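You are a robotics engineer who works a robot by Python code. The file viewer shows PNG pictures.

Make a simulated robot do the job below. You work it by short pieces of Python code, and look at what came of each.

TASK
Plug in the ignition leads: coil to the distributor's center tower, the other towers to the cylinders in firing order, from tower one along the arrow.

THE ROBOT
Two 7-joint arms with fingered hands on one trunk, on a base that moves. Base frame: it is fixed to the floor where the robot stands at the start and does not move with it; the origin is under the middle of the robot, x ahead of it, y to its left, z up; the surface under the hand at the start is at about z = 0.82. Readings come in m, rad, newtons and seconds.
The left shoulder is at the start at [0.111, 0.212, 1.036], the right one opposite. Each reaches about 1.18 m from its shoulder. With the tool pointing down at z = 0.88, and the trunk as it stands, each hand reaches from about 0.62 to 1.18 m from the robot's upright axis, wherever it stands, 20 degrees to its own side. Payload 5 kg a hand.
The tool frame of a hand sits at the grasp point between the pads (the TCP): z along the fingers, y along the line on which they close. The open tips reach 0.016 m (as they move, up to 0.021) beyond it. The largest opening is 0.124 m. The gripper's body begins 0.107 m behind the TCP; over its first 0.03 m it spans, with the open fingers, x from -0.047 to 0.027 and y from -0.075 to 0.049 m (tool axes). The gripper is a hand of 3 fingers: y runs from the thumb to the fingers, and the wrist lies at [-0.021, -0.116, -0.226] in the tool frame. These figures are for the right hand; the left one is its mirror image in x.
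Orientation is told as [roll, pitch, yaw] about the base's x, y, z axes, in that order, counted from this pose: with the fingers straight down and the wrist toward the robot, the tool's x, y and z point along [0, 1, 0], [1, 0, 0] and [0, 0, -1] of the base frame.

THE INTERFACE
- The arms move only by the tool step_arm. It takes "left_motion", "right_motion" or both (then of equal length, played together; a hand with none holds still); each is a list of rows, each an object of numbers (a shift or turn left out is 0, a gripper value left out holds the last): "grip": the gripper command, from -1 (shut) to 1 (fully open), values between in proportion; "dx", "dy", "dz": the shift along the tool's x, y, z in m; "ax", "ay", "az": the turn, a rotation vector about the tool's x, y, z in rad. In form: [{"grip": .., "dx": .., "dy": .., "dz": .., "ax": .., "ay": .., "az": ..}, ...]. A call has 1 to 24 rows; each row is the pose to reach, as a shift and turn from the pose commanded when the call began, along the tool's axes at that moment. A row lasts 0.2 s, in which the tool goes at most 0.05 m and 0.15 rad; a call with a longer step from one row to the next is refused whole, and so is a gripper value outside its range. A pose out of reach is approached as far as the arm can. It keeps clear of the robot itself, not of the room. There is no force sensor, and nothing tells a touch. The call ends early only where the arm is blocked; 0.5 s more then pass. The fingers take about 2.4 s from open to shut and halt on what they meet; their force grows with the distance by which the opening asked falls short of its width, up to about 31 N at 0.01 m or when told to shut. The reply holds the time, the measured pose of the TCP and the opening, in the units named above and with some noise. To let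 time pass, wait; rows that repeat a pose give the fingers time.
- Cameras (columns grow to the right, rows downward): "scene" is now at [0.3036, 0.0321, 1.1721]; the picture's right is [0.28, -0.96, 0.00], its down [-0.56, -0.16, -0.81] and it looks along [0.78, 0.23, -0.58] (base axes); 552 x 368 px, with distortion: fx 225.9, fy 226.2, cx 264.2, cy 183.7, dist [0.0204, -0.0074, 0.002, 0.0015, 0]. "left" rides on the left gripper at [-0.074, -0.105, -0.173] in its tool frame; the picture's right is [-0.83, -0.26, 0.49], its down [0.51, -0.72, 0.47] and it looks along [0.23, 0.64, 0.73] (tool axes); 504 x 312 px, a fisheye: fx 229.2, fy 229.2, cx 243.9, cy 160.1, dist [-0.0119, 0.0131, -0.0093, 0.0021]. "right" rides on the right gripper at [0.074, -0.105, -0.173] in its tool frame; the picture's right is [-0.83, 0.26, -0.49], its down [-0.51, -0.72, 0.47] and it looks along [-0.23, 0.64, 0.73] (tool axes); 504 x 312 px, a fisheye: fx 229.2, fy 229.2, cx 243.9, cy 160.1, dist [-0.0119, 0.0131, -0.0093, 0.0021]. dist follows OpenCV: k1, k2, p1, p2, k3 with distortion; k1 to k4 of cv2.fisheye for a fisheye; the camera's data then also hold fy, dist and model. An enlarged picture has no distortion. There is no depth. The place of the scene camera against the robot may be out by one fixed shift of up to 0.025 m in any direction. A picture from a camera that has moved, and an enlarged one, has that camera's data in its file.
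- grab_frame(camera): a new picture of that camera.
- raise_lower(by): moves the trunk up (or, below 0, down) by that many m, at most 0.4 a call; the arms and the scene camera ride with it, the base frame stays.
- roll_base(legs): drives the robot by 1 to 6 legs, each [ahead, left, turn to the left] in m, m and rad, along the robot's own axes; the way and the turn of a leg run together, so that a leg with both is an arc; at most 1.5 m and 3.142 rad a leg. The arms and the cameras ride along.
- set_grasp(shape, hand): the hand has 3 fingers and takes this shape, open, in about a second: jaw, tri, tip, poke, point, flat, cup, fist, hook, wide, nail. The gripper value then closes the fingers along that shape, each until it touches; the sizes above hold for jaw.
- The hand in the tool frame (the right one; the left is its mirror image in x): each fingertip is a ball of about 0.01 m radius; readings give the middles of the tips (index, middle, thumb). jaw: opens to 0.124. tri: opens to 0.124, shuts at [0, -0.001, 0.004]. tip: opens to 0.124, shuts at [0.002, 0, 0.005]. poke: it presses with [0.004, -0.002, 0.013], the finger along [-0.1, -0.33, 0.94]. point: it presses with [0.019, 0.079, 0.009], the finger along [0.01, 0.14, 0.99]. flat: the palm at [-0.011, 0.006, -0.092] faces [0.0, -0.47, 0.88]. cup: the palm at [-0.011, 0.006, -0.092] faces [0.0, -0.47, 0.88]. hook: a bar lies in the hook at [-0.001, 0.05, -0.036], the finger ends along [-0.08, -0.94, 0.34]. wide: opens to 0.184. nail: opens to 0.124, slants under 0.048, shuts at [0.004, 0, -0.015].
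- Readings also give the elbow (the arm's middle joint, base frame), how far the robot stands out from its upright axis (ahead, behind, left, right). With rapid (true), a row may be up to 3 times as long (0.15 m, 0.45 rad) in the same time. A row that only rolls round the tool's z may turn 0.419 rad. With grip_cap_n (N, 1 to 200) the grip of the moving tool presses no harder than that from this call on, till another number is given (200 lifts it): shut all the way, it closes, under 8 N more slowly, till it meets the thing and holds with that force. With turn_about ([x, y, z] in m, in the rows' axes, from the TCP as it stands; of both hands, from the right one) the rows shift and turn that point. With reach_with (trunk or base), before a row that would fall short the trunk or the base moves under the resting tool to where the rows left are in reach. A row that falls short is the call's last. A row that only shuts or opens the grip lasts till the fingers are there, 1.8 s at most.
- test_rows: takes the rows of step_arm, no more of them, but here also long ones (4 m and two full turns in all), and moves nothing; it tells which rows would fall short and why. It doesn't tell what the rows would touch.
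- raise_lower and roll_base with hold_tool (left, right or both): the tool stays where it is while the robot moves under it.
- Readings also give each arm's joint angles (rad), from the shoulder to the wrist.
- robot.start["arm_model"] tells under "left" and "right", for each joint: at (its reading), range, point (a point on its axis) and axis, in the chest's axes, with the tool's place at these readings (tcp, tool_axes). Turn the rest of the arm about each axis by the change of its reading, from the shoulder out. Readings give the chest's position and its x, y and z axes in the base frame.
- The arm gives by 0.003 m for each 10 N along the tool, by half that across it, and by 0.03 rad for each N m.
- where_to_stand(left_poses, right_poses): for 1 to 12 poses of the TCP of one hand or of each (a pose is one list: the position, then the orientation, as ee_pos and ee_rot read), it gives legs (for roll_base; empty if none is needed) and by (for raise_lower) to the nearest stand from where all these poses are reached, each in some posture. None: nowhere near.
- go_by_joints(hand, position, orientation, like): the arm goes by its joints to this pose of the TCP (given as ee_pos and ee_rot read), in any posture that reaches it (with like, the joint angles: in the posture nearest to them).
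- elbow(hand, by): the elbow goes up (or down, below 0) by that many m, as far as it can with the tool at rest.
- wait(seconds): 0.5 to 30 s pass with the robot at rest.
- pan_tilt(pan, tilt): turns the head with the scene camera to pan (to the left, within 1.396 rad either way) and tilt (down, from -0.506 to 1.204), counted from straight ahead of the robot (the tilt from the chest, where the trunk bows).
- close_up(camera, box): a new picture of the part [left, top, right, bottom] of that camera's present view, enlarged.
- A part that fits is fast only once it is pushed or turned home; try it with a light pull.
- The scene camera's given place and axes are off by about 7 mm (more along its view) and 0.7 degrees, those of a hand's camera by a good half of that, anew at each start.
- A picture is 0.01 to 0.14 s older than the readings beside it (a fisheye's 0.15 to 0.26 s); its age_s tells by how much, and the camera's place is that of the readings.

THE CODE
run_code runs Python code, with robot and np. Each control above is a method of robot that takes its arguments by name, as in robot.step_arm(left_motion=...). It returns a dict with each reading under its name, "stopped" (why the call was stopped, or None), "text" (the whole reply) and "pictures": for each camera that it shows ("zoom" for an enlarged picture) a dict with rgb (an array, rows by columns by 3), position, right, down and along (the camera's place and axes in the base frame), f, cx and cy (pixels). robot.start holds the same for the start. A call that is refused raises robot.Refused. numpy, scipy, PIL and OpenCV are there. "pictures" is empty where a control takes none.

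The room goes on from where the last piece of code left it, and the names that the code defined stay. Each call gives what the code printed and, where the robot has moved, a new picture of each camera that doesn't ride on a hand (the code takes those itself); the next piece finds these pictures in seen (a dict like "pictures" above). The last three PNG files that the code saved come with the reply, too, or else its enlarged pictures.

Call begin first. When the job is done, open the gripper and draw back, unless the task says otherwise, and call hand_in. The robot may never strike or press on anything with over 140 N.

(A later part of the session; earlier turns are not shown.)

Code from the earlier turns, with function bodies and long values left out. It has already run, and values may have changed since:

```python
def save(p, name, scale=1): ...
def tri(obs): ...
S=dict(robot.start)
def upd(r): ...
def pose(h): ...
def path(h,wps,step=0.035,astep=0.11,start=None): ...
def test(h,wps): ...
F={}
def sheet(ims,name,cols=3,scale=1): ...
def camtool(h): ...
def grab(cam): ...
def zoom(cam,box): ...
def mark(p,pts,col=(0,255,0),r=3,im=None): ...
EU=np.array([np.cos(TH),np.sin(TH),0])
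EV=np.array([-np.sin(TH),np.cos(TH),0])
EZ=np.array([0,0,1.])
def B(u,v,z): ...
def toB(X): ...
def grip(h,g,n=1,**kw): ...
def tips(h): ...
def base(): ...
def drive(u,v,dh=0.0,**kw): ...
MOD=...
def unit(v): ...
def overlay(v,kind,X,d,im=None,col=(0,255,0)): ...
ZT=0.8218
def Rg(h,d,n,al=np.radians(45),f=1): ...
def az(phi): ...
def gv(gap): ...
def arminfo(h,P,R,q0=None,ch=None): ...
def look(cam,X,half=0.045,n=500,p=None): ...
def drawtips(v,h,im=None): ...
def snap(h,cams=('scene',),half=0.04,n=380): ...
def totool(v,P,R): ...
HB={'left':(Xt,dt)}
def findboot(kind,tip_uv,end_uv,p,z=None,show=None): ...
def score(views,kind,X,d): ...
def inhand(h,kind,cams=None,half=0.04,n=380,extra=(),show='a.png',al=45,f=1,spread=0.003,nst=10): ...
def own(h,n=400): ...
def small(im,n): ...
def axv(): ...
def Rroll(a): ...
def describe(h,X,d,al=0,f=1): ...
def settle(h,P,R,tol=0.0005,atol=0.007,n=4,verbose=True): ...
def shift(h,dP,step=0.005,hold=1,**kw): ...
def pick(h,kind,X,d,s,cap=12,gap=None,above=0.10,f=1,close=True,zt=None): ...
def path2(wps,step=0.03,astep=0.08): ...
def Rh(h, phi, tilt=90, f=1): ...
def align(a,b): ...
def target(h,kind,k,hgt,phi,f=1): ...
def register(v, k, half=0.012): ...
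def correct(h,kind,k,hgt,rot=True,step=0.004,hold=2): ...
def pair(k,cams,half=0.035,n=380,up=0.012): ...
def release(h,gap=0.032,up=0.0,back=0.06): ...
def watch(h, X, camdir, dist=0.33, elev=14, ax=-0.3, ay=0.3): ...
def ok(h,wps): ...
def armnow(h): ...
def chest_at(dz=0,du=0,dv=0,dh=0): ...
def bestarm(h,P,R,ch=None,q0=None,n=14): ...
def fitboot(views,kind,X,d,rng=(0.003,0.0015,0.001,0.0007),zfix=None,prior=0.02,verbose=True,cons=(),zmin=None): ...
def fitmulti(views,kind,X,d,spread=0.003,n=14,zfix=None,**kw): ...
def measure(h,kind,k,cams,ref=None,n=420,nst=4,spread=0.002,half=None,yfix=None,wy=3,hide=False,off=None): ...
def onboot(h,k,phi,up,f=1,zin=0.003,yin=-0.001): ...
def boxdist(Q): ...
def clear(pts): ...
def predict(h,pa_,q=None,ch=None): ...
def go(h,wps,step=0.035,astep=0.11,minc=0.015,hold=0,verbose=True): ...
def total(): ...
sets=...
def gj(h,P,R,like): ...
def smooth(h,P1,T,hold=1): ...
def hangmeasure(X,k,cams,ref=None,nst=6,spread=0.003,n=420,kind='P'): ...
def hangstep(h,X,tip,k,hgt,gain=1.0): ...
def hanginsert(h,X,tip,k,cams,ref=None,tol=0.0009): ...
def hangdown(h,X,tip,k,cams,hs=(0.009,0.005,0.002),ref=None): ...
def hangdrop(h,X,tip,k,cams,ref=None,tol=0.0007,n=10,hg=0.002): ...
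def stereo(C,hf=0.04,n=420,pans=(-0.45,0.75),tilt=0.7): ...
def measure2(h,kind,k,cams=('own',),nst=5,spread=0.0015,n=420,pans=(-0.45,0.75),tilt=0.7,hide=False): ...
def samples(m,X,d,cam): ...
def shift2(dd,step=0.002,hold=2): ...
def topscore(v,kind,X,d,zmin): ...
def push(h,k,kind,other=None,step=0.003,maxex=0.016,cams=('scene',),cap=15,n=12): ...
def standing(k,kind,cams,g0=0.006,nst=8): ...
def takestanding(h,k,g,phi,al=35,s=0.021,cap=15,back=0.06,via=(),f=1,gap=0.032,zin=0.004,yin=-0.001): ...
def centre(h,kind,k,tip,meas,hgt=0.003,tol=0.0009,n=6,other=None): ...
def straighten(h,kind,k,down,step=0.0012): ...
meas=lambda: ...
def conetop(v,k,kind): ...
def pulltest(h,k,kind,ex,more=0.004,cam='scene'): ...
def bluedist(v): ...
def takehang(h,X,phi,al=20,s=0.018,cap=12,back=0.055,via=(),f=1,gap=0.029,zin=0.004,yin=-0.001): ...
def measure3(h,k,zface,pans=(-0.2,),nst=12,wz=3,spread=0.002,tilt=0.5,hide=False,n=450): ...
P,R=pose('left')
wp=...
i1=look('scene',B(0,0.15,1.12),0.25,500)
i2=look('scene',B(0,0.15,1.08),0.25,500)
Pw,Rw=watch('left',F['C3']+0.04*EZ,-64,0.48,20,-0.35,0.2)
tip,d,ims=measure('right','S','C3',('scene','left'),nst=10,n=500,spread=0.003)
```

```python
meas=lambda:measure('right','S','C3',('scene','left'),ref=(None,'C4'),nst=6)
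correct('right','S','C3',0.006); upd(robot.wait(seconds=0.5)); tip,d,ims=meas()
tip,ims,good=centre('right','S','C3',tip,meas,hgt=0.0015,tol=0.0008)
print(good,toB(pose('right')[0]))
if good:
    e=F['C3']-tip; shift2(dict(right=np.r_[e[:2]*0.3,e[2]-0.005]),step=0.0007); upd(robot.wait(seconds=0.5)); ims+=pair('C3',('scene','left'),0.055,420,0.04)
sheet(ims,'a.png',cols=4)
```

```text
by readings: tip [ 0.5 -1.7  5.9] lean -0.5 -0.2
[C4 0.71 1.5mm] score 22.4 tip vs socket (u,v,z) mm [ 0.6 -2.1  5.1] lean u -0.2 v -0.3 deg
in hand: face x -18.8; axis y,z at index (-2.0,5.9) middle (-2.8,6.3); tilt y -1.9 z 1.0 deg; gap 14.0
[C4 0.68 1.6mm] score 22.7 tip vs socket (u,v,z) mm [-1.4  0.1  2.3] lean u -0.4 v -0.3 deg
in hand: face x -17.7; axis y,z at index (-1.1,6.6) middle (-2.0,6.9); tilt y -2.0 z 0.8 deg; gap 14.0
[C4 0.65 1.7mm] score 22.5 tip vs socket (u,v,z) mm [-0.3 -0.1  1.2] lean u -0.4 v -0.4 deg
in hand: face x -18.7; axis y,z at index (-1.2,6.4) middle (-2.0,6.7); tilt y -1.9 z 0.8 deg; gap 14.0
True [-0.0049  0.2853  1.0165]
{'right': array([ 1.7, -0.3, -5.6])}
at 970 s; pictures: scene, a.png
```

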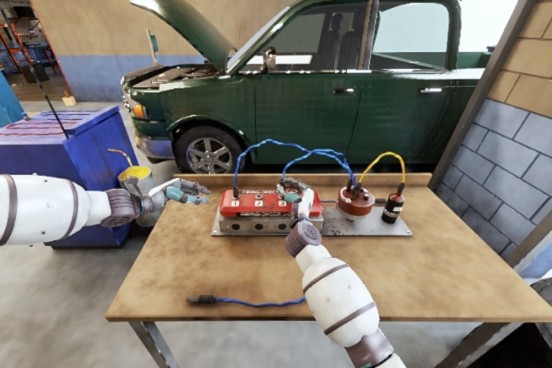

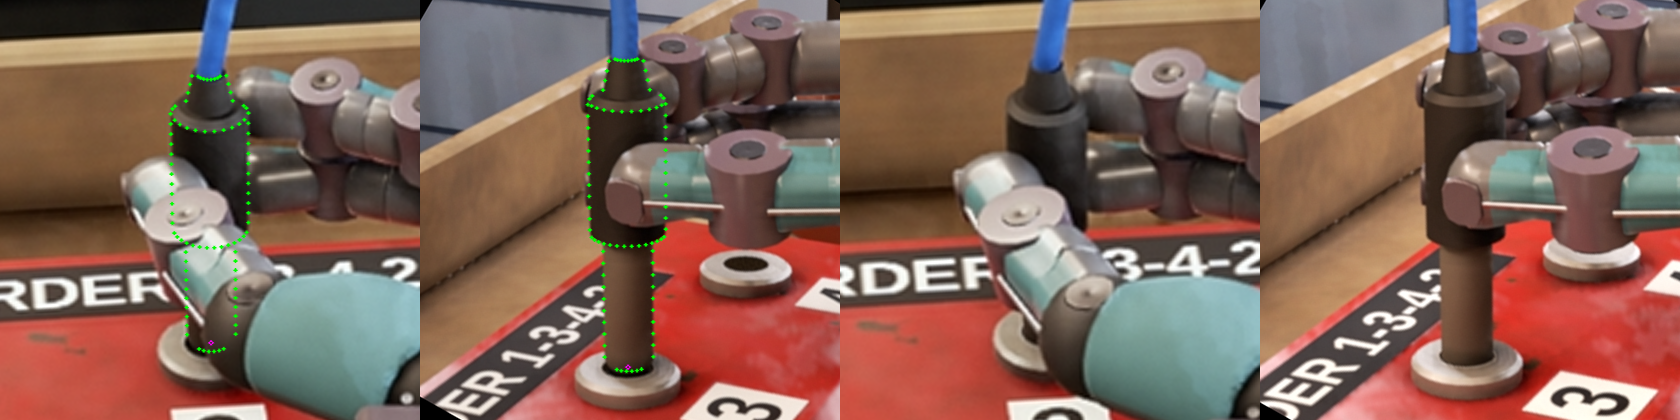

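```python
shift2(dict(right=-0.010*EZ-0.001*EU),step=0.0012); o=shift2(dict(right=-0.011*EZ),step=0.0012); upd(robot.wait(seconds=0.5))
v=pair('C3',('scene','left'),0.055,420,0.035); g=conetop(v[1],'C3','S'); print(conetop(v[0],'C3','S'),g)
assert g<0.021
grip('right',gv(0.036),2); P,R=pose('right')
go('right',[(P+0.012*EZ-az(35)*0.02,R),(P+0.04*EZ-az(35)*0.075,Rg('right',-EZ,az(35),np.radians(20)))],step=0.02); upd(robot.wait(seconds=0.5))
X,d,ims=standing('C3','S',('scene','left'),g0=g); sheet(v+ims,'a.png',cols=4)
```

```text
{'right': array([-2.3, -0.2, -8.2])}
{'right': array([-0. ,  0.6, -9.3])}
0.01710000000000006 0.01610000000000006
right at [-0.0648  0.2422  1.0289] err [ 1.1 -0.4 -1.4] gap 0.0357 clear 0.148 q [ 0.69  0.45 -0.58  1.86 -0.28 -0.98  2.24]
score 22.4 face vs socket [ 0.2 -0.4 16.3] lean u 0.3 v 1.0
at 979 s; pictures: scene, a.png
```

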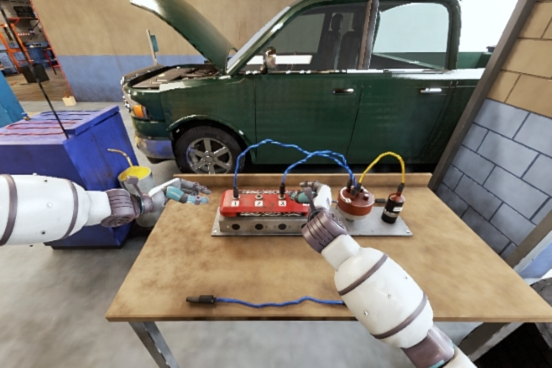

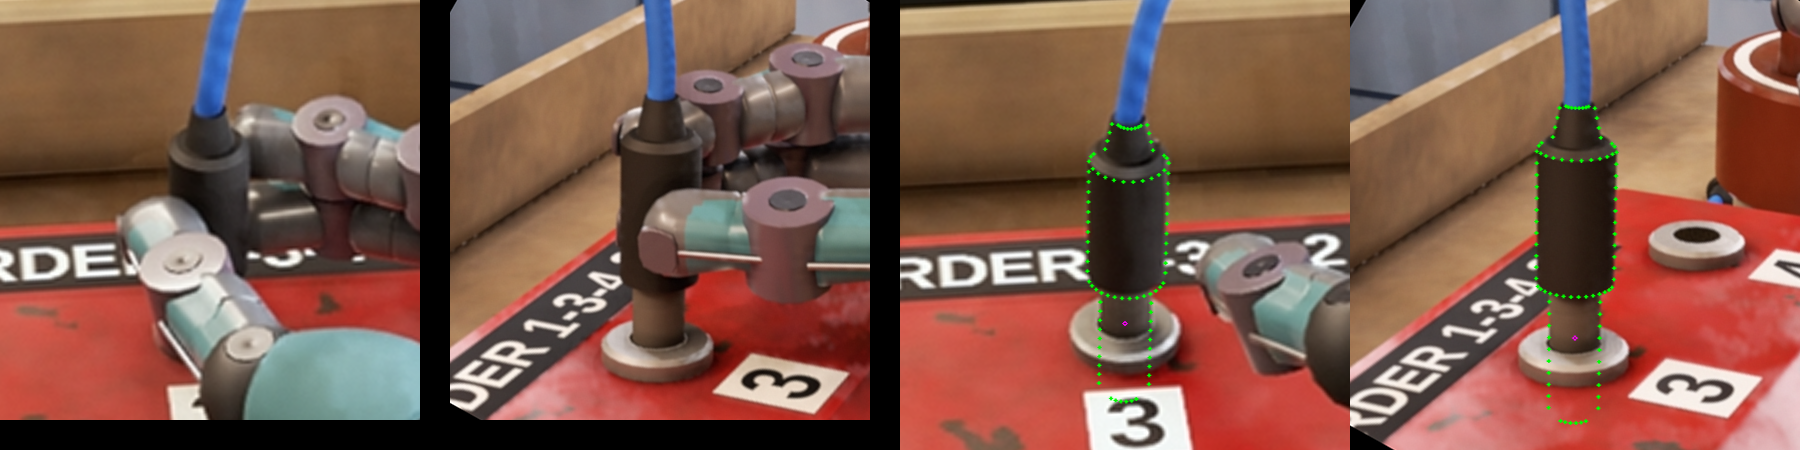

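```python
upd(robot.set_grasp(shape='tip',hand='right')); grip('right',gv(0.036))
Pn,Rn=takestanding('right','C3',0.016,35,al=30,s=0.028,gap=0.036,back=0.05)
ims,ex=push('right','C3','S',cap=18,maxex=0.014,step=0.004,cams=('left',))
g=conetop(ims[-1],'C3','S'); assert g<0.002
v=pulltest('right','C3','S',ex,more=0.005,cam='left')
release('right',0.036,up=0.0,back=0.08); go('right',[(B(-0.25,0.10,1.12),Rh('right',60,50))]); upd(robot.wait(seconds=0.6))
X,d,ims=standing('C3','S',('scene','left'),g0=0.0); sheet([v]+ims+[look('scene',B(0,0.17,1.0),0.35,450)],'a.png',cols=4)
```

```text
right at [-0.0469  0.2578  1.024 ] err [-3.1 -0.7  1.1] gap 0.0363 clear 0.157 q [ 0.8   0.43 -0.64  1.81 -0.15 -1.14  2.08]
right at [-0.0019  0.2881  1.0034] err [0.9 0.9 0.5] gap 0.0363 clear 0.127 q [ 0.86  0.34 -0.66  1.65 -0.19 -1.07  2.1 ]
right settled [np.float64(1.3), np.float64(1.5), np.float64(1.5)] err [-0.3 -0.9  0.8] 0.007 gap 0.0363 elbow [-0.58  0.01  0.98]
0.0151 [ 0.0028  0.0151  0.006  -0.0128 -0.0058 -0.067  -0.0004 -0.02    0.0026] [ 0.  -1.2  0.8]
{'right': array([ 1.2,  1.7, -1.4])}
gap 16.6 excess 2.6
{'right': array([-2.1, -0.8, -1.3])}
gap 16.3 excess 5.3
{'right': array([ 0.3, -0.5, -0.9])}
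gap 13.3 excess 8.4
{'right': array([-0.2,  0.7, -5.9])}
gap 8.0 excess 6.4
{'right': array([ 0.1, -1.8, -3.9])}
gap 5.3 excess 6.5
{'right': array([-0.9,  1. , -3.7])}
gap 1.1 excess 6.7
{'right': array([ 1.4, -0.3, -3.3])}
gap -1.4 excess 7.4
{'right': array([-0.3, -0.4, -1.1])}
{'right': array([-0.5,  0.9,  1.8])}
{'right': array([ 0.5, -0. ,  2.6])}
gap pressed -9.999999999998465e-05 after pull 0.0005000000000000169
right at [-0.2514  0.0993  1.1166] err [-1.4 -0.7 -3.4] gap 0.0369 clear 0.352 q [ 0.59  1.24 -0.42  2.28  0.66 -0.86  1.83]
score 19.8 face vs socket [ 2.1 -0.3  0.1] lean u 0.4 v -0.3
at 1015 s; pictures: scene, a.png
```

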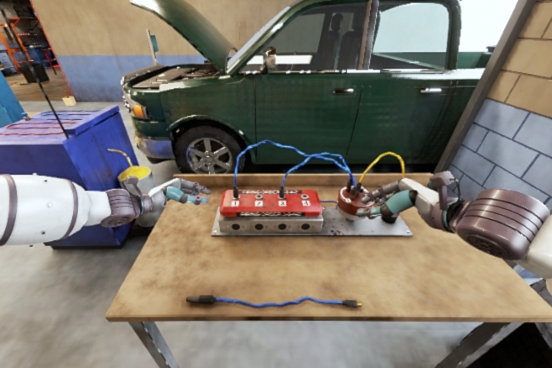

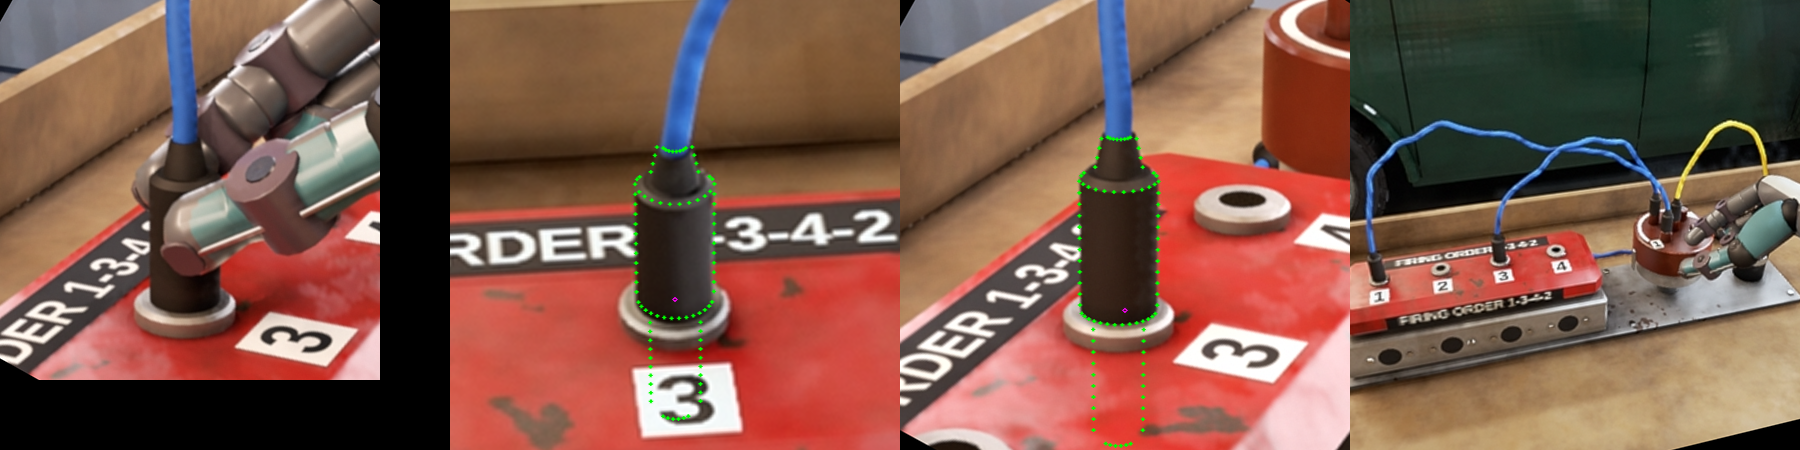

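```python
go('left',[(B(-0.25,0.62,1.08),None)])
upd(robot.set_grasp(shape='tri',hand='left')); grip('left',gv(0.035))
go('right',[(B(-0.33,0.0,1.2),Rh('right',75,30))])
drive(-0.97,0.37,0); upd(robot.pan_tilt(pan=0.2,tilt=0.7)); upd(robot.wait(seconds=0.5))
show=[]; v=look('scene',B(-0.335,0.55,0.832),0.065); ps=grab('scene')
CS=fitmulti([v],'S',sets[1][1][0],sets[1][1][1],0.003,8,zfix=ZT+0.0105); print(toB(CS[0]),np.degrees(np.arctan2(CS[1]@EV,CS[1]@EU)),toB(sets[1][1][0]))
Rp=Rg('left',unit([CS[1][0],CS[1][1],0]),-EZ,0.0); Pp=CS[0]-CS[1]*0.021; Pp[2]=ZT+0.0142
wp=[(Pp+0.2*EZ,Rp),(Pp,Rp)]; print(test('left',wp)); print(predict('left',path('left',wp)),S['left_joint angles'])
save({'rgb':overlay(v,'S',*CS)},'a.png')
```

```text
left at [-0.2515  0.6184  1.0789] err [-1.5 -1.6 -1.1] gap 0.0288 clear 0.255 q [ 2.    1.34 -2.23  1.96  0.55  0.24  2.27]
right at [-0.3318  0.0011  1.202 ] err [-1.8  1.1  2. ] gap 0.0369 clear 0.481 q [ 0.66  1.74 -0.38  2.26  1.39 -0.73  1.2 ]
base [-0.9756  0.3677 -0.009 ]
score 21.6 [-0.3392  0.5524  0.8323] 89.17698240620655 [-0.3387  0.5541  0.8321]
left hand would fall short: row 1, 2 (row 1: joint 3 at its end (1 is at the shoulder); short by 0.078 m and 0.995 rad; another posture of the arm reaches the last pose; with reach_with the robot looks for a place from which the rows are in reach)
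left fingertips at the last pose, as now bent (base frame): [[0.442, 0.511, 0.83], [0.435, 0.535, 0.831], [0.385, 0.509, 0.832]]
(0.15334700792759853, np.float64(0.007334286071708926), array([ 1.9532,  0.6931, -2.4117,  2.0014,  0.4432, -0.9   ,  1.9352])) [2.005, 1.344, -2.232, 1.955, 0.545, 0.239, 2.274]
at 1025 s; pictures: scene, a.png
```

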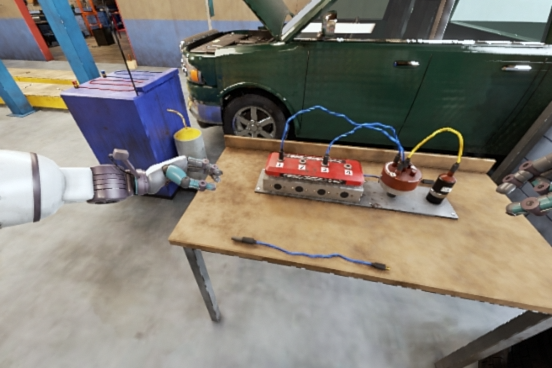

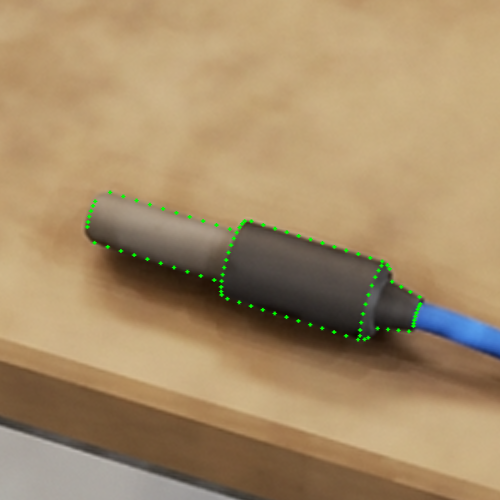

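```python
go('left',[(B(-0.34,0.62,1.15),None)])
gj('left',np.r_[Pp[:2],1.14],Rp,[1.05,0.98,-0.56,2.13,0.88,-1.59,0.75])
PL,RL=pick('left','S',*CS,s=0.021,cap=12)
shift('left',0.02*EZ); upd(robot.wait(seconds=0.5)); o1=own('left')
assert S['left_finger_gap']>0.011
go('left',[(B(-0.33,0.50,1.0),Rh('left',-90,0)),(B(-0.28,0.40,1.18),Rh('left',-115,-45)),(B(-0.24,0.32,1.26),Rh('left',-150,-90))],step=0.03,astep=0.09)
go('left',[(B(-0.22,0.30,1.36),None)],step=0.012); upd(robot.wait(seconds=1))
sheet([o1,own('left')],'a.png')
```

```text
left at [-0.3398  0.6218  1.1478] err [ 0.2  1.8 -2.2] gap 0.0357 clear 0.327 q [ 2.38  1.38 -2.48  2.04  0.26  0.2   2.65]
left at [-0.3398  0.5318  1.1413] [ 1.27  0.83 -0.83  2.2   0.83 -1.72  1.01] clear 0.372
left at [0.4129 0.5139 0.8657] [0.    0.002 0.255] err [ 0.423  -0.7312 -0.3   ] mm 0.002 gap 0.0357
left settled [np.float64(1.6), np.float64(1.0), np.float64(0.7), np.float64(0.7)] err [-0.4  0.7 -0.4] 0.006 gap 0.0357 elbow [-0.72  0.91  1.07]
down: err [-0.7 -0.5  0. ]
gap 0.0156 [-0.0124  0.0181  0.0048  0.0119  0.018   0.0055 -0.0012 -0.0205  0.0046]
left at [-0.2417  0.3196  1.2588] err [-1.7 -0.4 -1.2] gap 0.0147 clear 0.417 q [ 1.83  0.44 -1.7   2.09 -0.07 -1.55  0.11]
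left at [-0.2193  0.3004  1.3615] err [0.7 0.4 1.5] gap 0.0148 clear 0.503 q [ 1.94  0.4  -1.6   2.02  0.1  -1.5   0.03]
at 1052 s; pictures: scene, a.png
```

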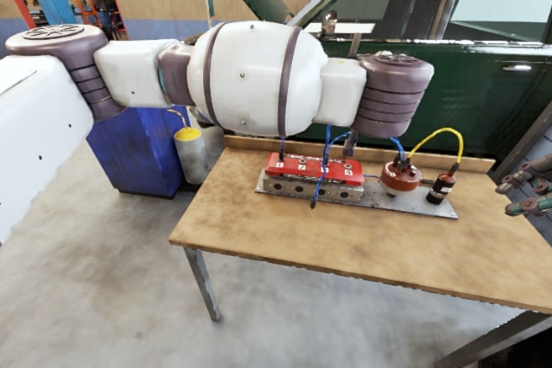

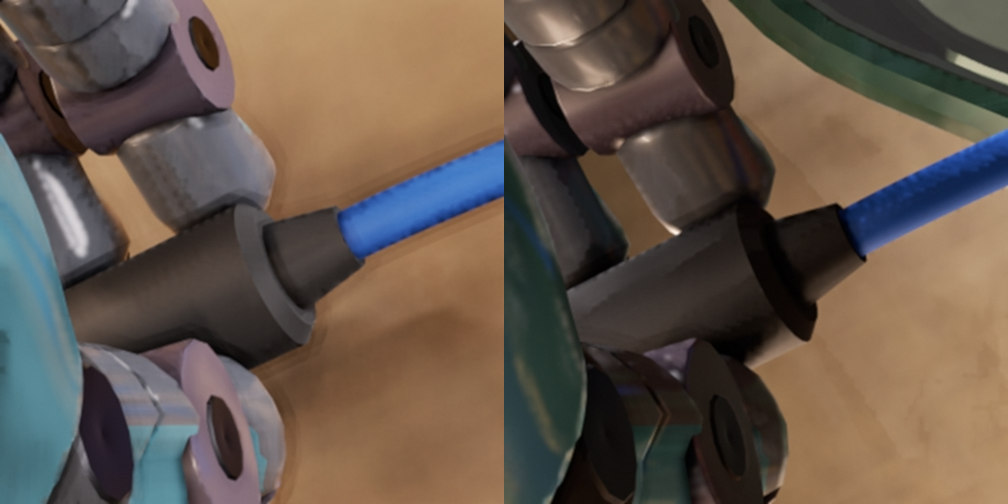

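```python
go('left',[(B(-0.24,0.45,1.72),None)],step=0.03)
drive(-0.90,-0.18,0); upd(robot.raise_lower(by=-0.13,hold_tool='left')); drive(-0.78,-0.18,0)
print(toB(pose('left')[0]),toB(pose('right')[0]),S['left_finger_gap'],S['chest position'],S['right_joint angles'])
upd(robot.pan_tilt(pan=0.15,tilt=0.5))
Pw,Rw=watch('right',F['T4']+0.02*EZ,112,0.37,21,-0.35,0.25); print(toB(Pw),toB(Pw+Rw@camtool('right')[0]))
Rt=Rg('right',-EZ,az(133),np.radians(20))
wp=[(B(-0.1,-0.40,1.08),Rh('right',90,70)),(B(0.12,-0.32,1.03),Rw),(Pw,Rw),(F['T4']+0.03*EZ-az(133)*0.06,Rt),(F['T4']+0.015*EZ,Rt)]
print(test('right',wp)); print(predict('right',path('right',wp)))
```

```text
left at [-0.2407  0.4505  1.7199] err [-0.7  0.5 -0.1] gap 0.0148 clear 0.688 q [ 2.31  0.62 -1.28  1.85  0.7  -1.32 -0.42]
base [-0.8953 -0.1683 -0.006 ]
base [-0.7814 -0.1822 -0.004 ]
[-0.0527 -0.0966  1.7222] [-0.2217 -0.5426  1.0715] 0.0158 [0.2312, -0.2743, 1.2188] [0.922, 1.957, -0.489, 2.349, 1.428, -0.525, 1.25]
[ 0.1317 -0.1766  1.0028] [ 0.1549 -0.3457  1.1344]
every row is in reach
right fingertips at the last pose, as now bent (base frame): [[0.923, 0.1, 0.996], [0.96, 0.04, 1.004], [0.895, 0.05, 0.996]]
(0.020788323447412785, np.float64(0.00019416035512074084), array([ 1.5102,  0.2051, -0.7505,  1.1068,  1.9019, -1.2074,  0.1715]))
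at 1070 s; pictures: scene
```

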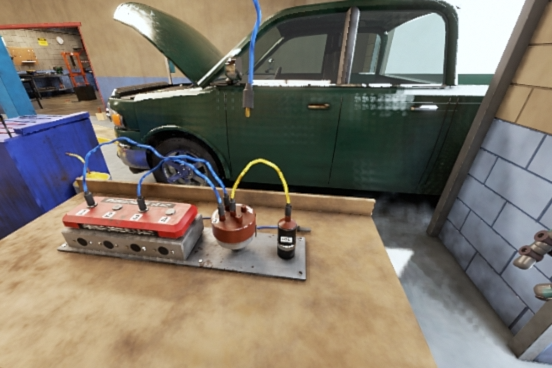

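```python
smooth('left',B(0.06,-0.045,1.72),2.4); upd(robot.wait(seconds=1)); smooth('left',B(0.06,-0.045,1.50),3.4)
go('right',wp[:2]); upd(robot.elbow(hand='right',by=0.1)); go('right',[(Pw+0.005*EZ,Rw)],step=0.025)
upd(robot.wait(seconds=1.5)); C=B(0.05,-0.04,1.03); ia=[look('scene',C,0.08,500),look('right',C,0.08,500)]; sheet(ia,'a.png'); print(toB(S['right_elbow']))
```

```text
right at [ 0.1204 -0.3235  1.0316] err [ 0.4 -3.5  1.6] gap 0.0369 clear 0.156 q [ 1.76  0.33 -0.65  0.48  2.   -1.67 -0.07]
right at [ 0.1324 -0.1743  1.0057] err [ 0.7  2.3 -2.1] gap 0.0369 clear 0.123 q [ 1.84  0.24 -1.19  0.51  2.46 -1.4  -0.11]
[-0.242  -0.4801  1.1002]
at 1093 s; pictures: scene, a.png
```

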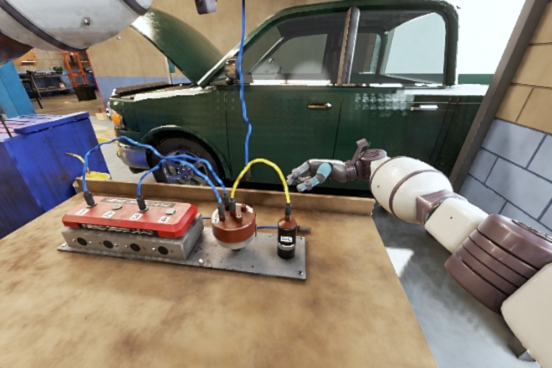

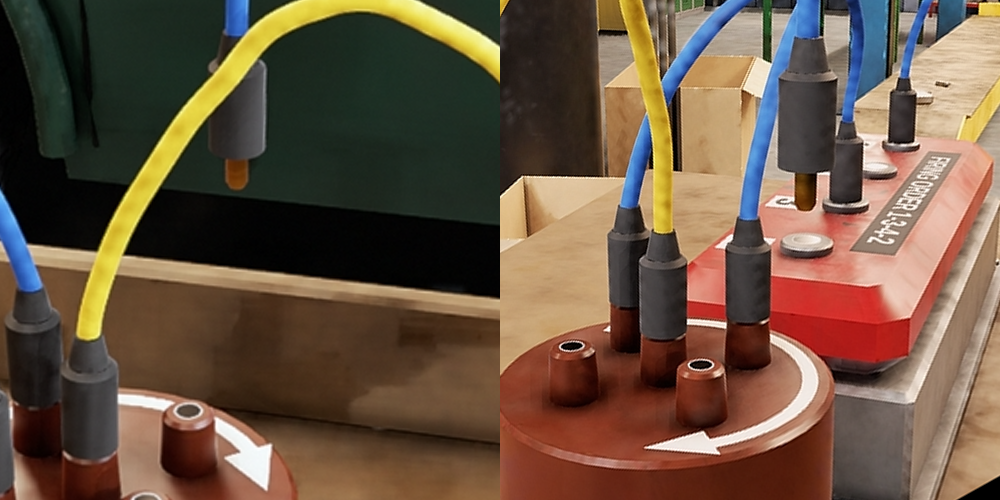

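```python
names=['go','gj','shift','shift2','smooth','settle','drive','armnow','predict','test','Rh','Rg','watch','grip','release','look','pair','own','sheet','findboot','fitmulti','measure','measure3','hangmeasure','hangstep','standing','conetop','pick','takehang','push','pulltest','target','correct','centre','takestanding','tri','pose','upd']
Tp,e=tri([(ia[0],237,189),(ia[1],305,210)]); print(toB(Tp),e)
X=Tp+0.0145*EZ
print('left',toB(pose('left')[0]),'right',toB(pose('right')[0]),base())
ims=[look('scene',B(0.03,-0.03,1.08),0.16,600),look('right',B(0.03,-0.03,1.08),0.16,600)]
sheet([mark(v,[Tp,F['T4']],(255,0,255),2) for v in ims],'a.png',2)
```

```text
[ 0.066  -0.0321  1.0426] [0.00011455507322963624, 0.00011455507323003848]
left [ 0.0614 -0.0446  1.4991] right [ 0.132  -0.1747  1.0056] [-0.7813 -0.1822 -0.004 ]
at 1093 s; pictures: a.png
```

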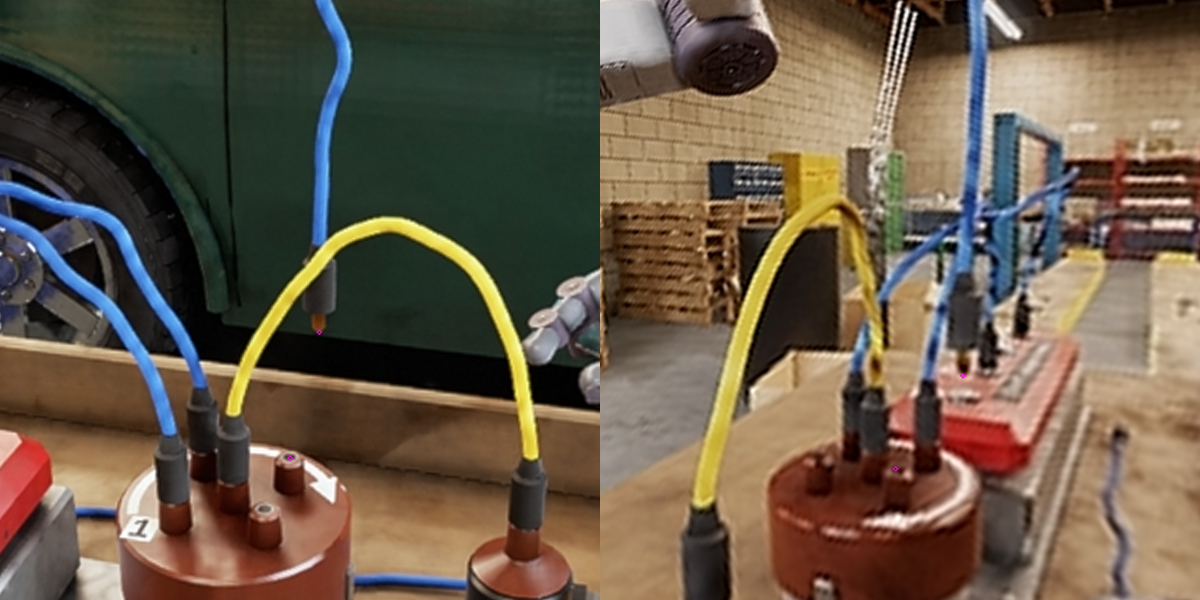

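```python
X=hangstep('left',X,Tp,'T4',0.016); upd(robot.wait(seconds=1.5))
X,tip,ims=hangmeasure(X,'T4',('scene','right'),ref=(None,None),nst=10)
sheet(ims,'a.png',2)
```

```text
score 26.5 tip vs socket [ 1.5 -0.  15.3] lean -0.4 0.2
at 1098 s; pictures: scene, a.png
```

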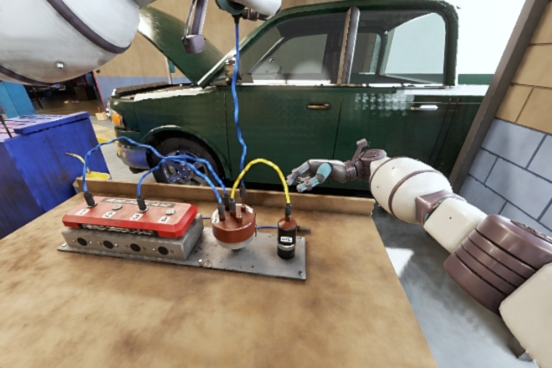

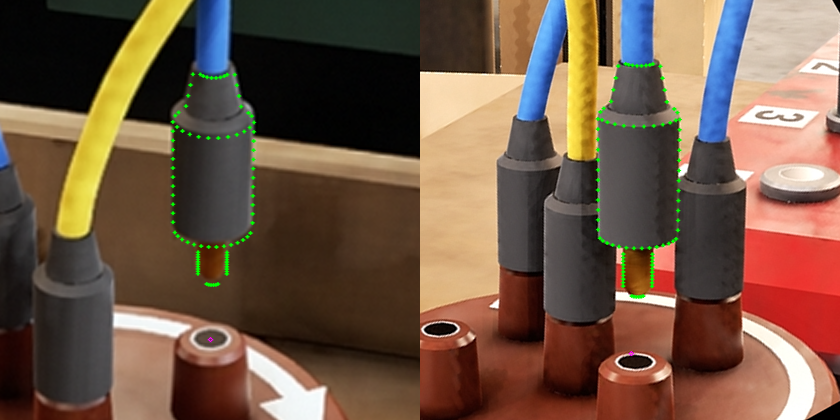

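```python
X,tip,ims=hangmeasure(X,'T4',('scene','right'),ref=(None,'T4'),nst=8,spread=0.002)
X=hangstep('left',X,tip,'T4',0.005); upd(robot.wait(seconds=1.0))
X,tip,ims=hangmeasure(X,'T4',('scene','right'),ref=(None,'T4'),nst=10,spread=0.002)
sheet(ims,'a.png',2)
```

```text
[T4 0.77 2.2mm] score 30.4 tip vs socket [ 0.7 -0.3 17.1] lean 0.1 -0.1
[T4 0.72 2.0mm] score 31.4 tip vs socket [-1.9 -0.1  5.1] lean -0.6 -0.1
at 1102 s; pictures: scene, a.png
```

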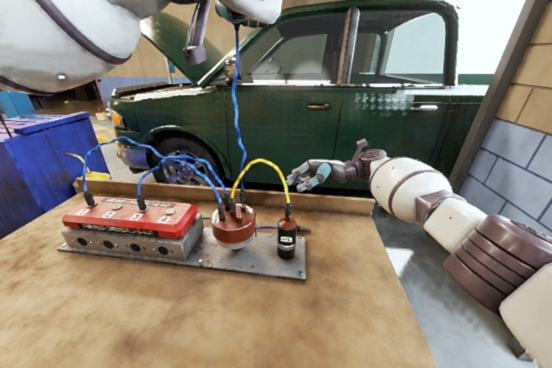

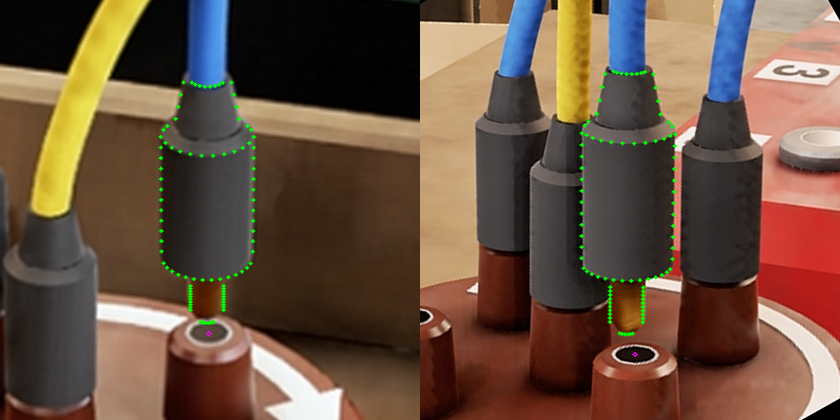

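```python
upd(robot.wait(seconds=2))
X,tip,ims=hangmeasure(X,'T4',('scene','right'),ref=(None,'T4'),nst=8,spread=0.002)
Xh=X.copy()
Pg,Rgp=takehang('right',X,133)
upd(robot.wait(seconds=0.6))
ims2=[look('scene',F['T4']+0.03*EZ,0.06,500),look('right',F['T4']+0.03*EZ,0.05,500)]
sheet(ims2,'a.png',2); print(S['right_finger_gap'],tips('right'))
```

```text
[T4 0.73 2.2mm] score 31.1 tip vs socket [-2.5 -0.3  5.3] lean -0.2 0.0
right at [ 0.0658 -0.0684  1.0293] err [ 2.  -0.3  0.4] gap 0.0294 clear 0.085 q [ 1.77  0.32 -1.17  0.97  2.38 -1.12  0.  ]
right settled [np.float64(2.1)] err [-0.4  0.6  1. ] 0.007 gap 0.0294 elbow [-0.26 -0.52  1.07]
right at [ 0.0253 -0.0282  1.0195] err [-1.  -0.4 -1.4] gap 0.0294 clear 0.033 q [ 1.73  0.35 -1.18  1.13  2.34 -1.    0.07]
right settled [np.float64(1.8), np.float64(1.8)] err [ 0.7 -0.6  3. ] 0.001 gap 0.0294 elbow [-0.27 -0.53  1.06]
0.0294 [[ 0.0015  0.0242  0.005 ]
 [-0.0131 -0.0046 -0.0563]
 [ 0.0003 -0.0253  0.0023]]
at 1113 s; pictures: scene, a.png
```

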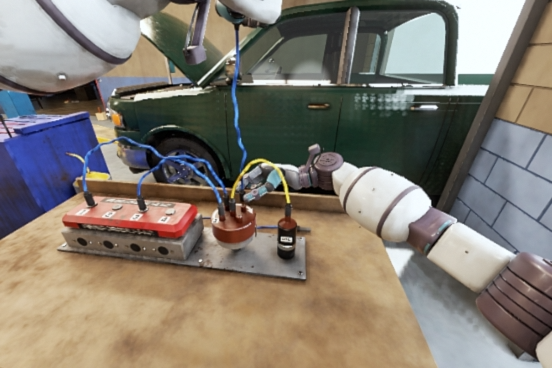

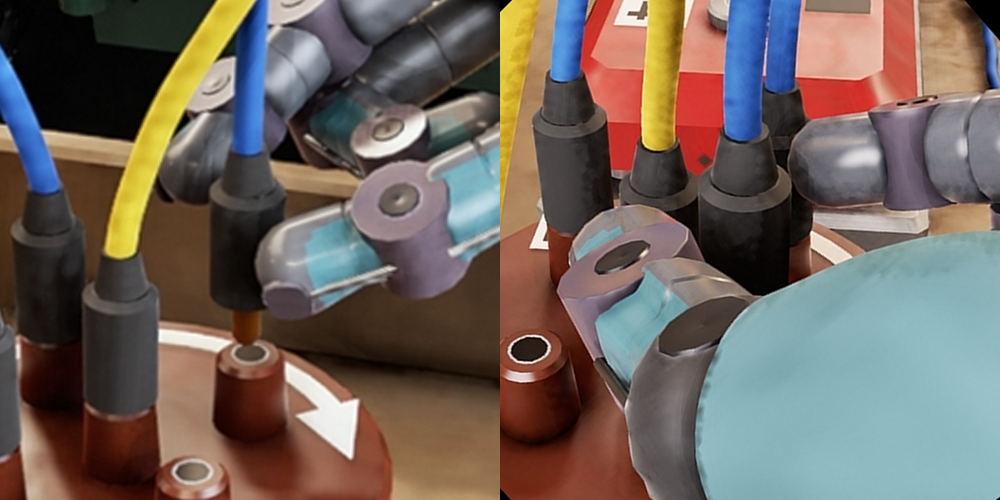

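```python
settle('right',Pg,Rgp,tol=0.001,n=3)
grip('right',-1,3,grip_cap_n=12); print(S['right_finger_gap'],tips('right').ravel())
Pm,Rm=pose('right'); HB['right']=(Rm.T@(Xh-Pm),Rm.T@-EZ)
upd(robot.wait(seconds=0.6))
tip,d,ims=measure3('right','T4',Xh[2])
sheet(ims,'a.png',2)
```

```text
right settled [np.float64(3.0), np.float64(1.4), np.float64(1.5)] err [1.4 0.1 0.2] 0.003 gap 0.0294 elbow [-0.27 -0.52  1.06]
0.0157 [ 0.0033  0.0142  0.0049 -0.0137 -0.004  -0.0681  0.0004 -0.0176  0.0029]
score 20.5 tip vs socket [2.  0.6 5.4] lean u 4.2 v 1.6 deg in hand [-17.3   0.8   9.2]
at 1117 s; pictures: scene, a.png
```

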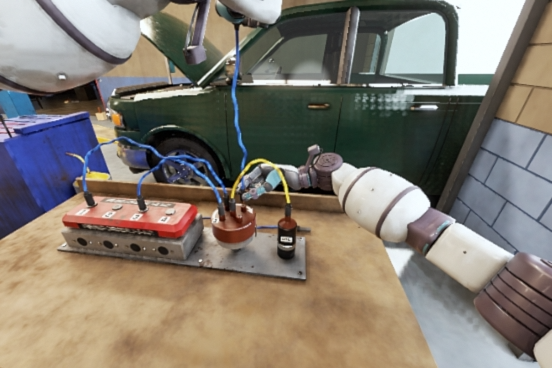

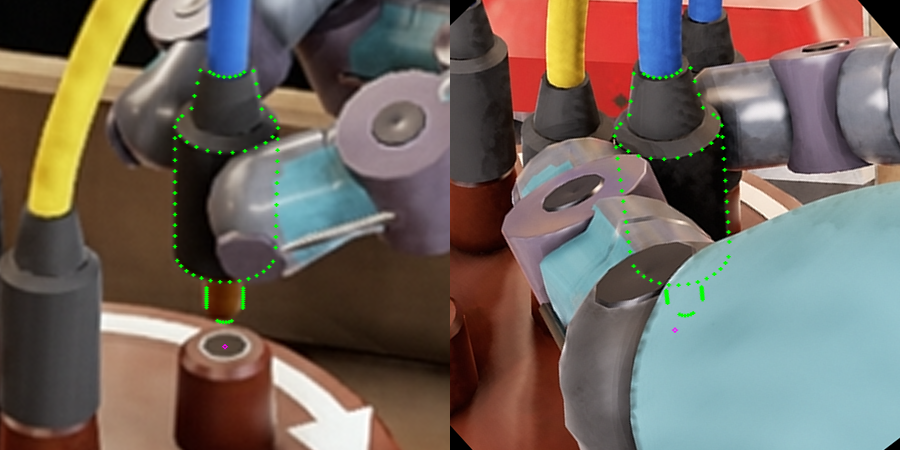

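```python
shift2({'left':-0.006*EZ},step=0.002)
correct('right','P','T4',0.004)
upd(robot.wait(seconds=0.6))
P,R=pose('right'); zf=(P+R@HB['right'][0])[2]
tip,d,ims=measure3('right','T4',zf)
sheet(ims,'a.png',2)
```

```text
{'left': array([ 0.9, -1.4, -5.1])}
by readings: tip [-1.6  1.2  4.8] lean -0.0 0.1
score 20.3 tip vs socket [-0.8 -0.1  4.7] lean u -0.8 v -0.3 deg in hand [-17.8   0.9   7.8]
at 1120 s; pictures: scene, a.png
```

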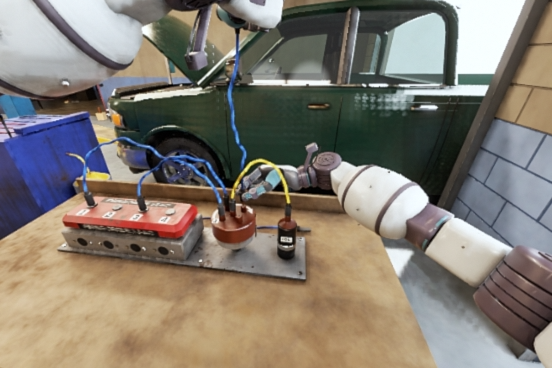

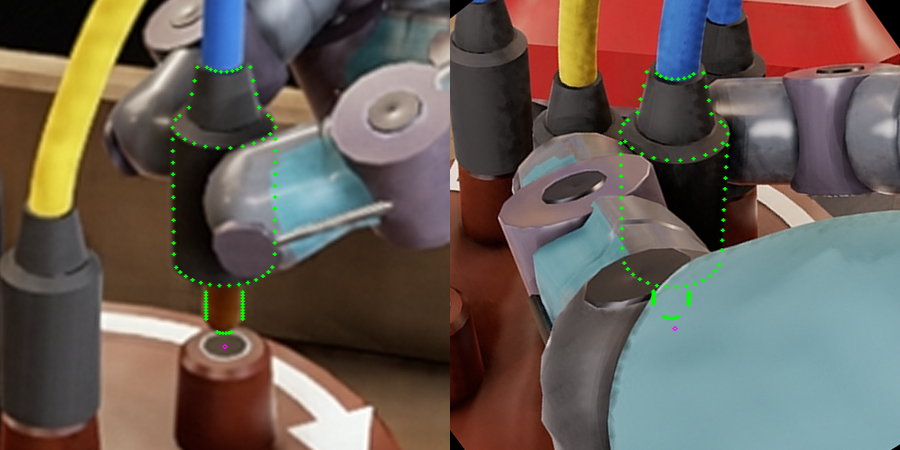

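```python
shift2({'right':-0.003*EZ+0.0007*EU,'left':-0.003*EZ},step=0.001)
upd(robot.wait(seconds=0.6))
P,R=pose('right'); zf=(P+R@HB['right'][0])[2]
tip,d,ims=measure3('right','T4',zf,spread=0.0015)
sheet(ims,'a.png',2)
```

```text
{'right': array([ 1.2, -0.4, -1.8]), 'left': array([-1.4,  0.1, -2.9])}
score 17.3 tip vs socket [-1.1 -0.1  2.8] lean u -0.4 v -0.2 deg in hand [-17.4  -0.    9.3]
at 1122 s; pictures: scene, a.png
```

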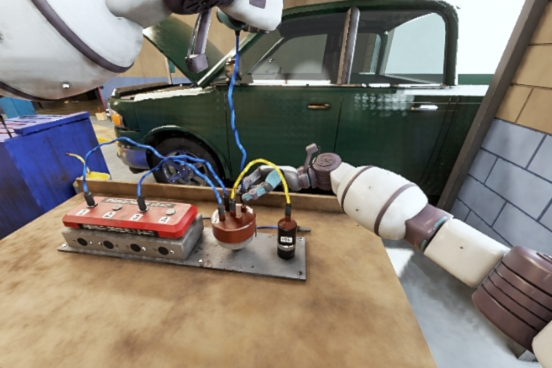

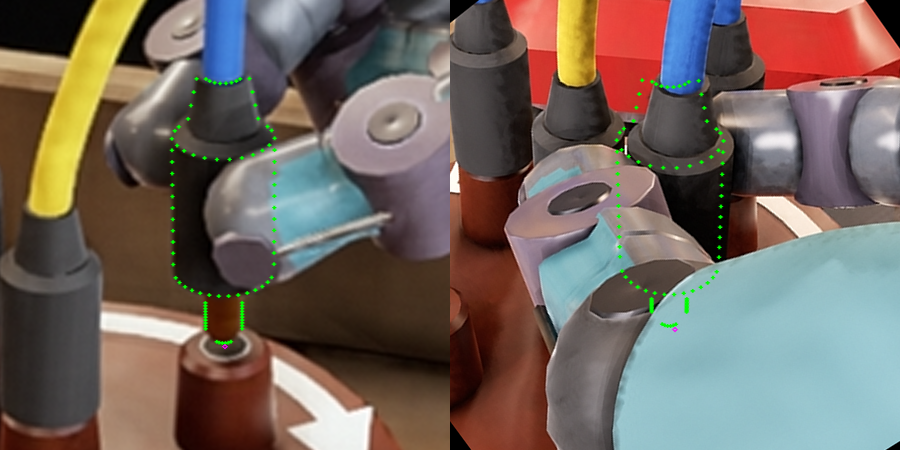

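```python
shift2({'right':-0.007*EZ,'left':-0.006*EZ},step=0.0008)
upd(robot.wait(seconds=0.6))
P,R=pose('right'); zf=(P+R@HB['right'][0])[2]
tip,d,ims=measure3('right','T4',zf,spread=0.0015,hide=True)
sheet(ims,'a.png',2)
```

```text
{'right': array([ 0.6,  0.8, -8.1]), 'left': array([ 0.4, -0.1, -5.3])}
score 20.5 tip vs socket [-0.5 -0.2 -5.4] lean u -1.2 v -0.6 deg in hand [-17.7  -0.4   8.7]
at 1125 s; pictures: scene, a.png
```

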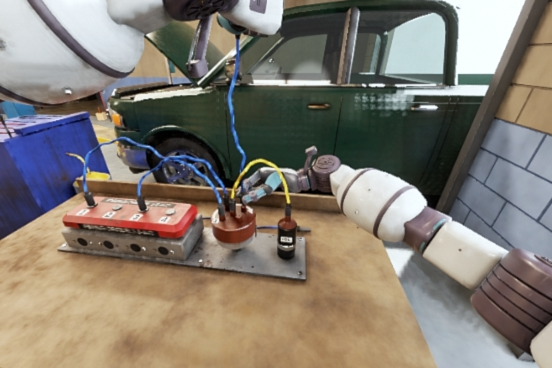

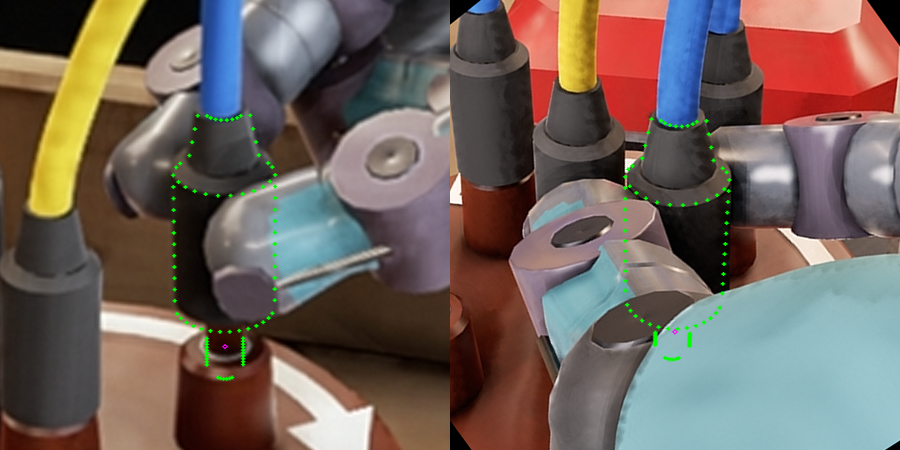

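```python
shift2({'right':-0.0035*EZ,'left':-0.004*EZ},step=0.001)
ims,ex=push('right','T4','P',other='left',cap=18,maxex=0.012,cams=('scene',))
sheet(ims[-5:]+[look('right',F['T4']+0.02*EZ,0.04,380)],'a.png',3)
```

```text
{'right': array([-0.1, -0.8, -2.7]), 'left': array([-1. ,  1.3, -2.9])}
{'right': array([ 0.1, -0.7, -2.3]), 'left': array([ 1.4, -0.2, -3.6])}
gap 5.7 excess 0.7
{'right': array([-1.2,  1.5, -0.9]), 'left': array([-0.6, -0.2, -2.4])}
gap 4.7 excess 2.8
{'right': array([ 1.7,  0.1, -1.8]), 'left': array([-0.4,  0.1, -2.1])}
gap 3.7 excess 4.0
{'right': array([-1. ,  0.1, -4.4]), 'left': array([-0.4,  1.8, -1.3])}
gap -0.2 excess 2.6
at 1134 s; pictures: scene, a.png
```

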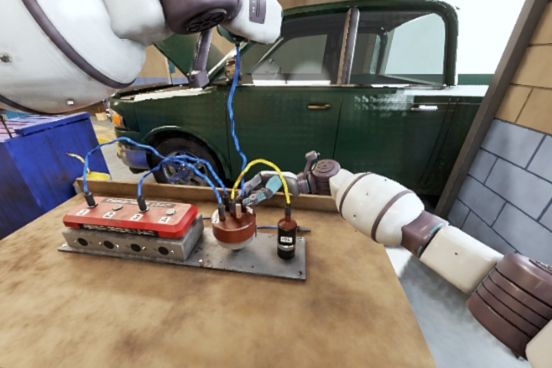

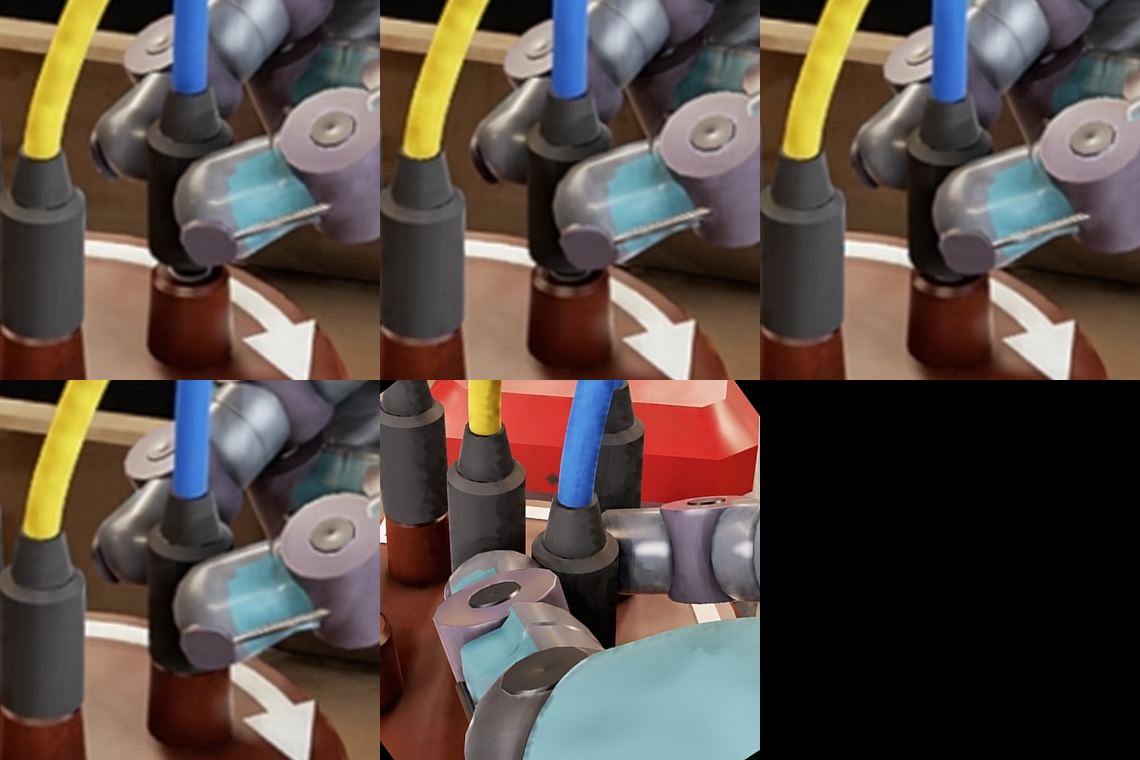

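```python
v=pulltest('right','T4','P',ex,more=0.005,cam='scene')
release('right',0.028)
upd(robot.wait(seconds=0.6))
v2=look('scene',F['T4']+0.02*EZ,0.04,380); print(conetop(v2,'T4','P'))
sheet([v,v2,look('right',F['T4']+0.02*EZ,0.04,380)],'a.png',3)
```

```text
{'right': array([ 0.8, -1.4,  0.3])}
{'right': array([-0.6,  1.4,  1.3])}
{'right': array([ 0.4, -0.9,  1.1])}
gap pressed -0.0001999999999999849 after pull -0.0001999999999999849
-0.00039999999999998544
at 1145 s; pictures: scene, a.png
```

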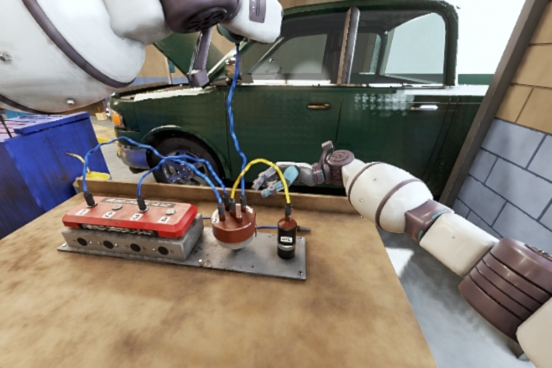

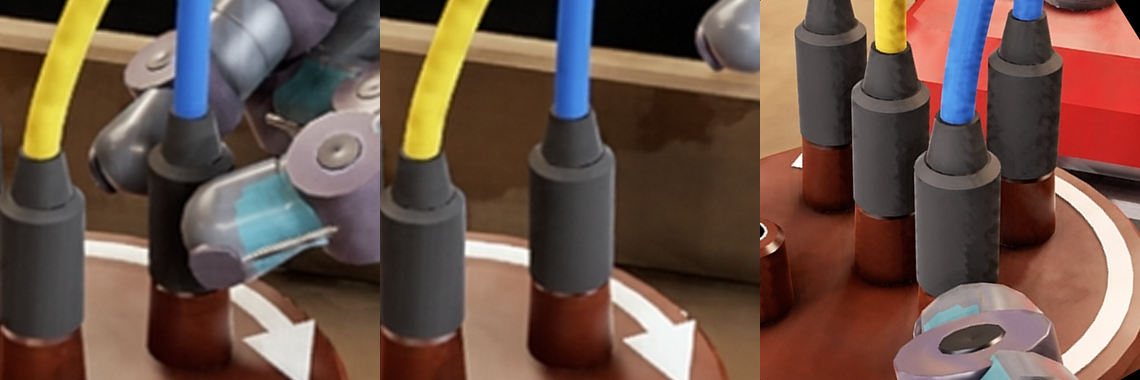

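```python
P,R=pose('right'); print(toB(P))
go('right',[(B(0.13,-0.17,1.03),R),(B(0.12,-0.32,1.04),R)],step=0.025)
print(S['left_joint angles'],S['right_joint angles'],HB['left'],MOD)
```

```text
[ 0.0718 -0.0703  1.0129]
right at [ 0.1176 -0.3211  1.0401] err [-2.4 -1.1  0.1] gap 0.0287 clear 0.163 q [ 1.87  0.36 -1.1   0.44  2.4  -1.63 -0.18]
[2.257, 0.796, -1.23, 2.079, 0.454, -1.265, -0.354] [1.871, 0.365, -1.098, 0.438, 2.4, -1.634, -0.178] (array([ 0.0211, -0.0005,  0.005 ]), array([ 1.    ,  0.0054, -0.0021])) {'P': {'r': 0.009, 'L': 0.028, 'pr': 0.0033, 'pl': 0.0145, 'ch': 0.0013, 'c0': 0.03, 'c1': 0.04, 'cr0': 0.0063, 'cr1': 0.0044}, 'S': {'r': 0.0105, 'L': 0.038, 'pr': 0.0069, 'pl': 0.0395, 'ch': 0.0015, 'c0': 0.04, 'c1': 0.05, 'cr0': 0.0065, 'cr1': 0.0044}}
at 1148 s; pictures: scene
```

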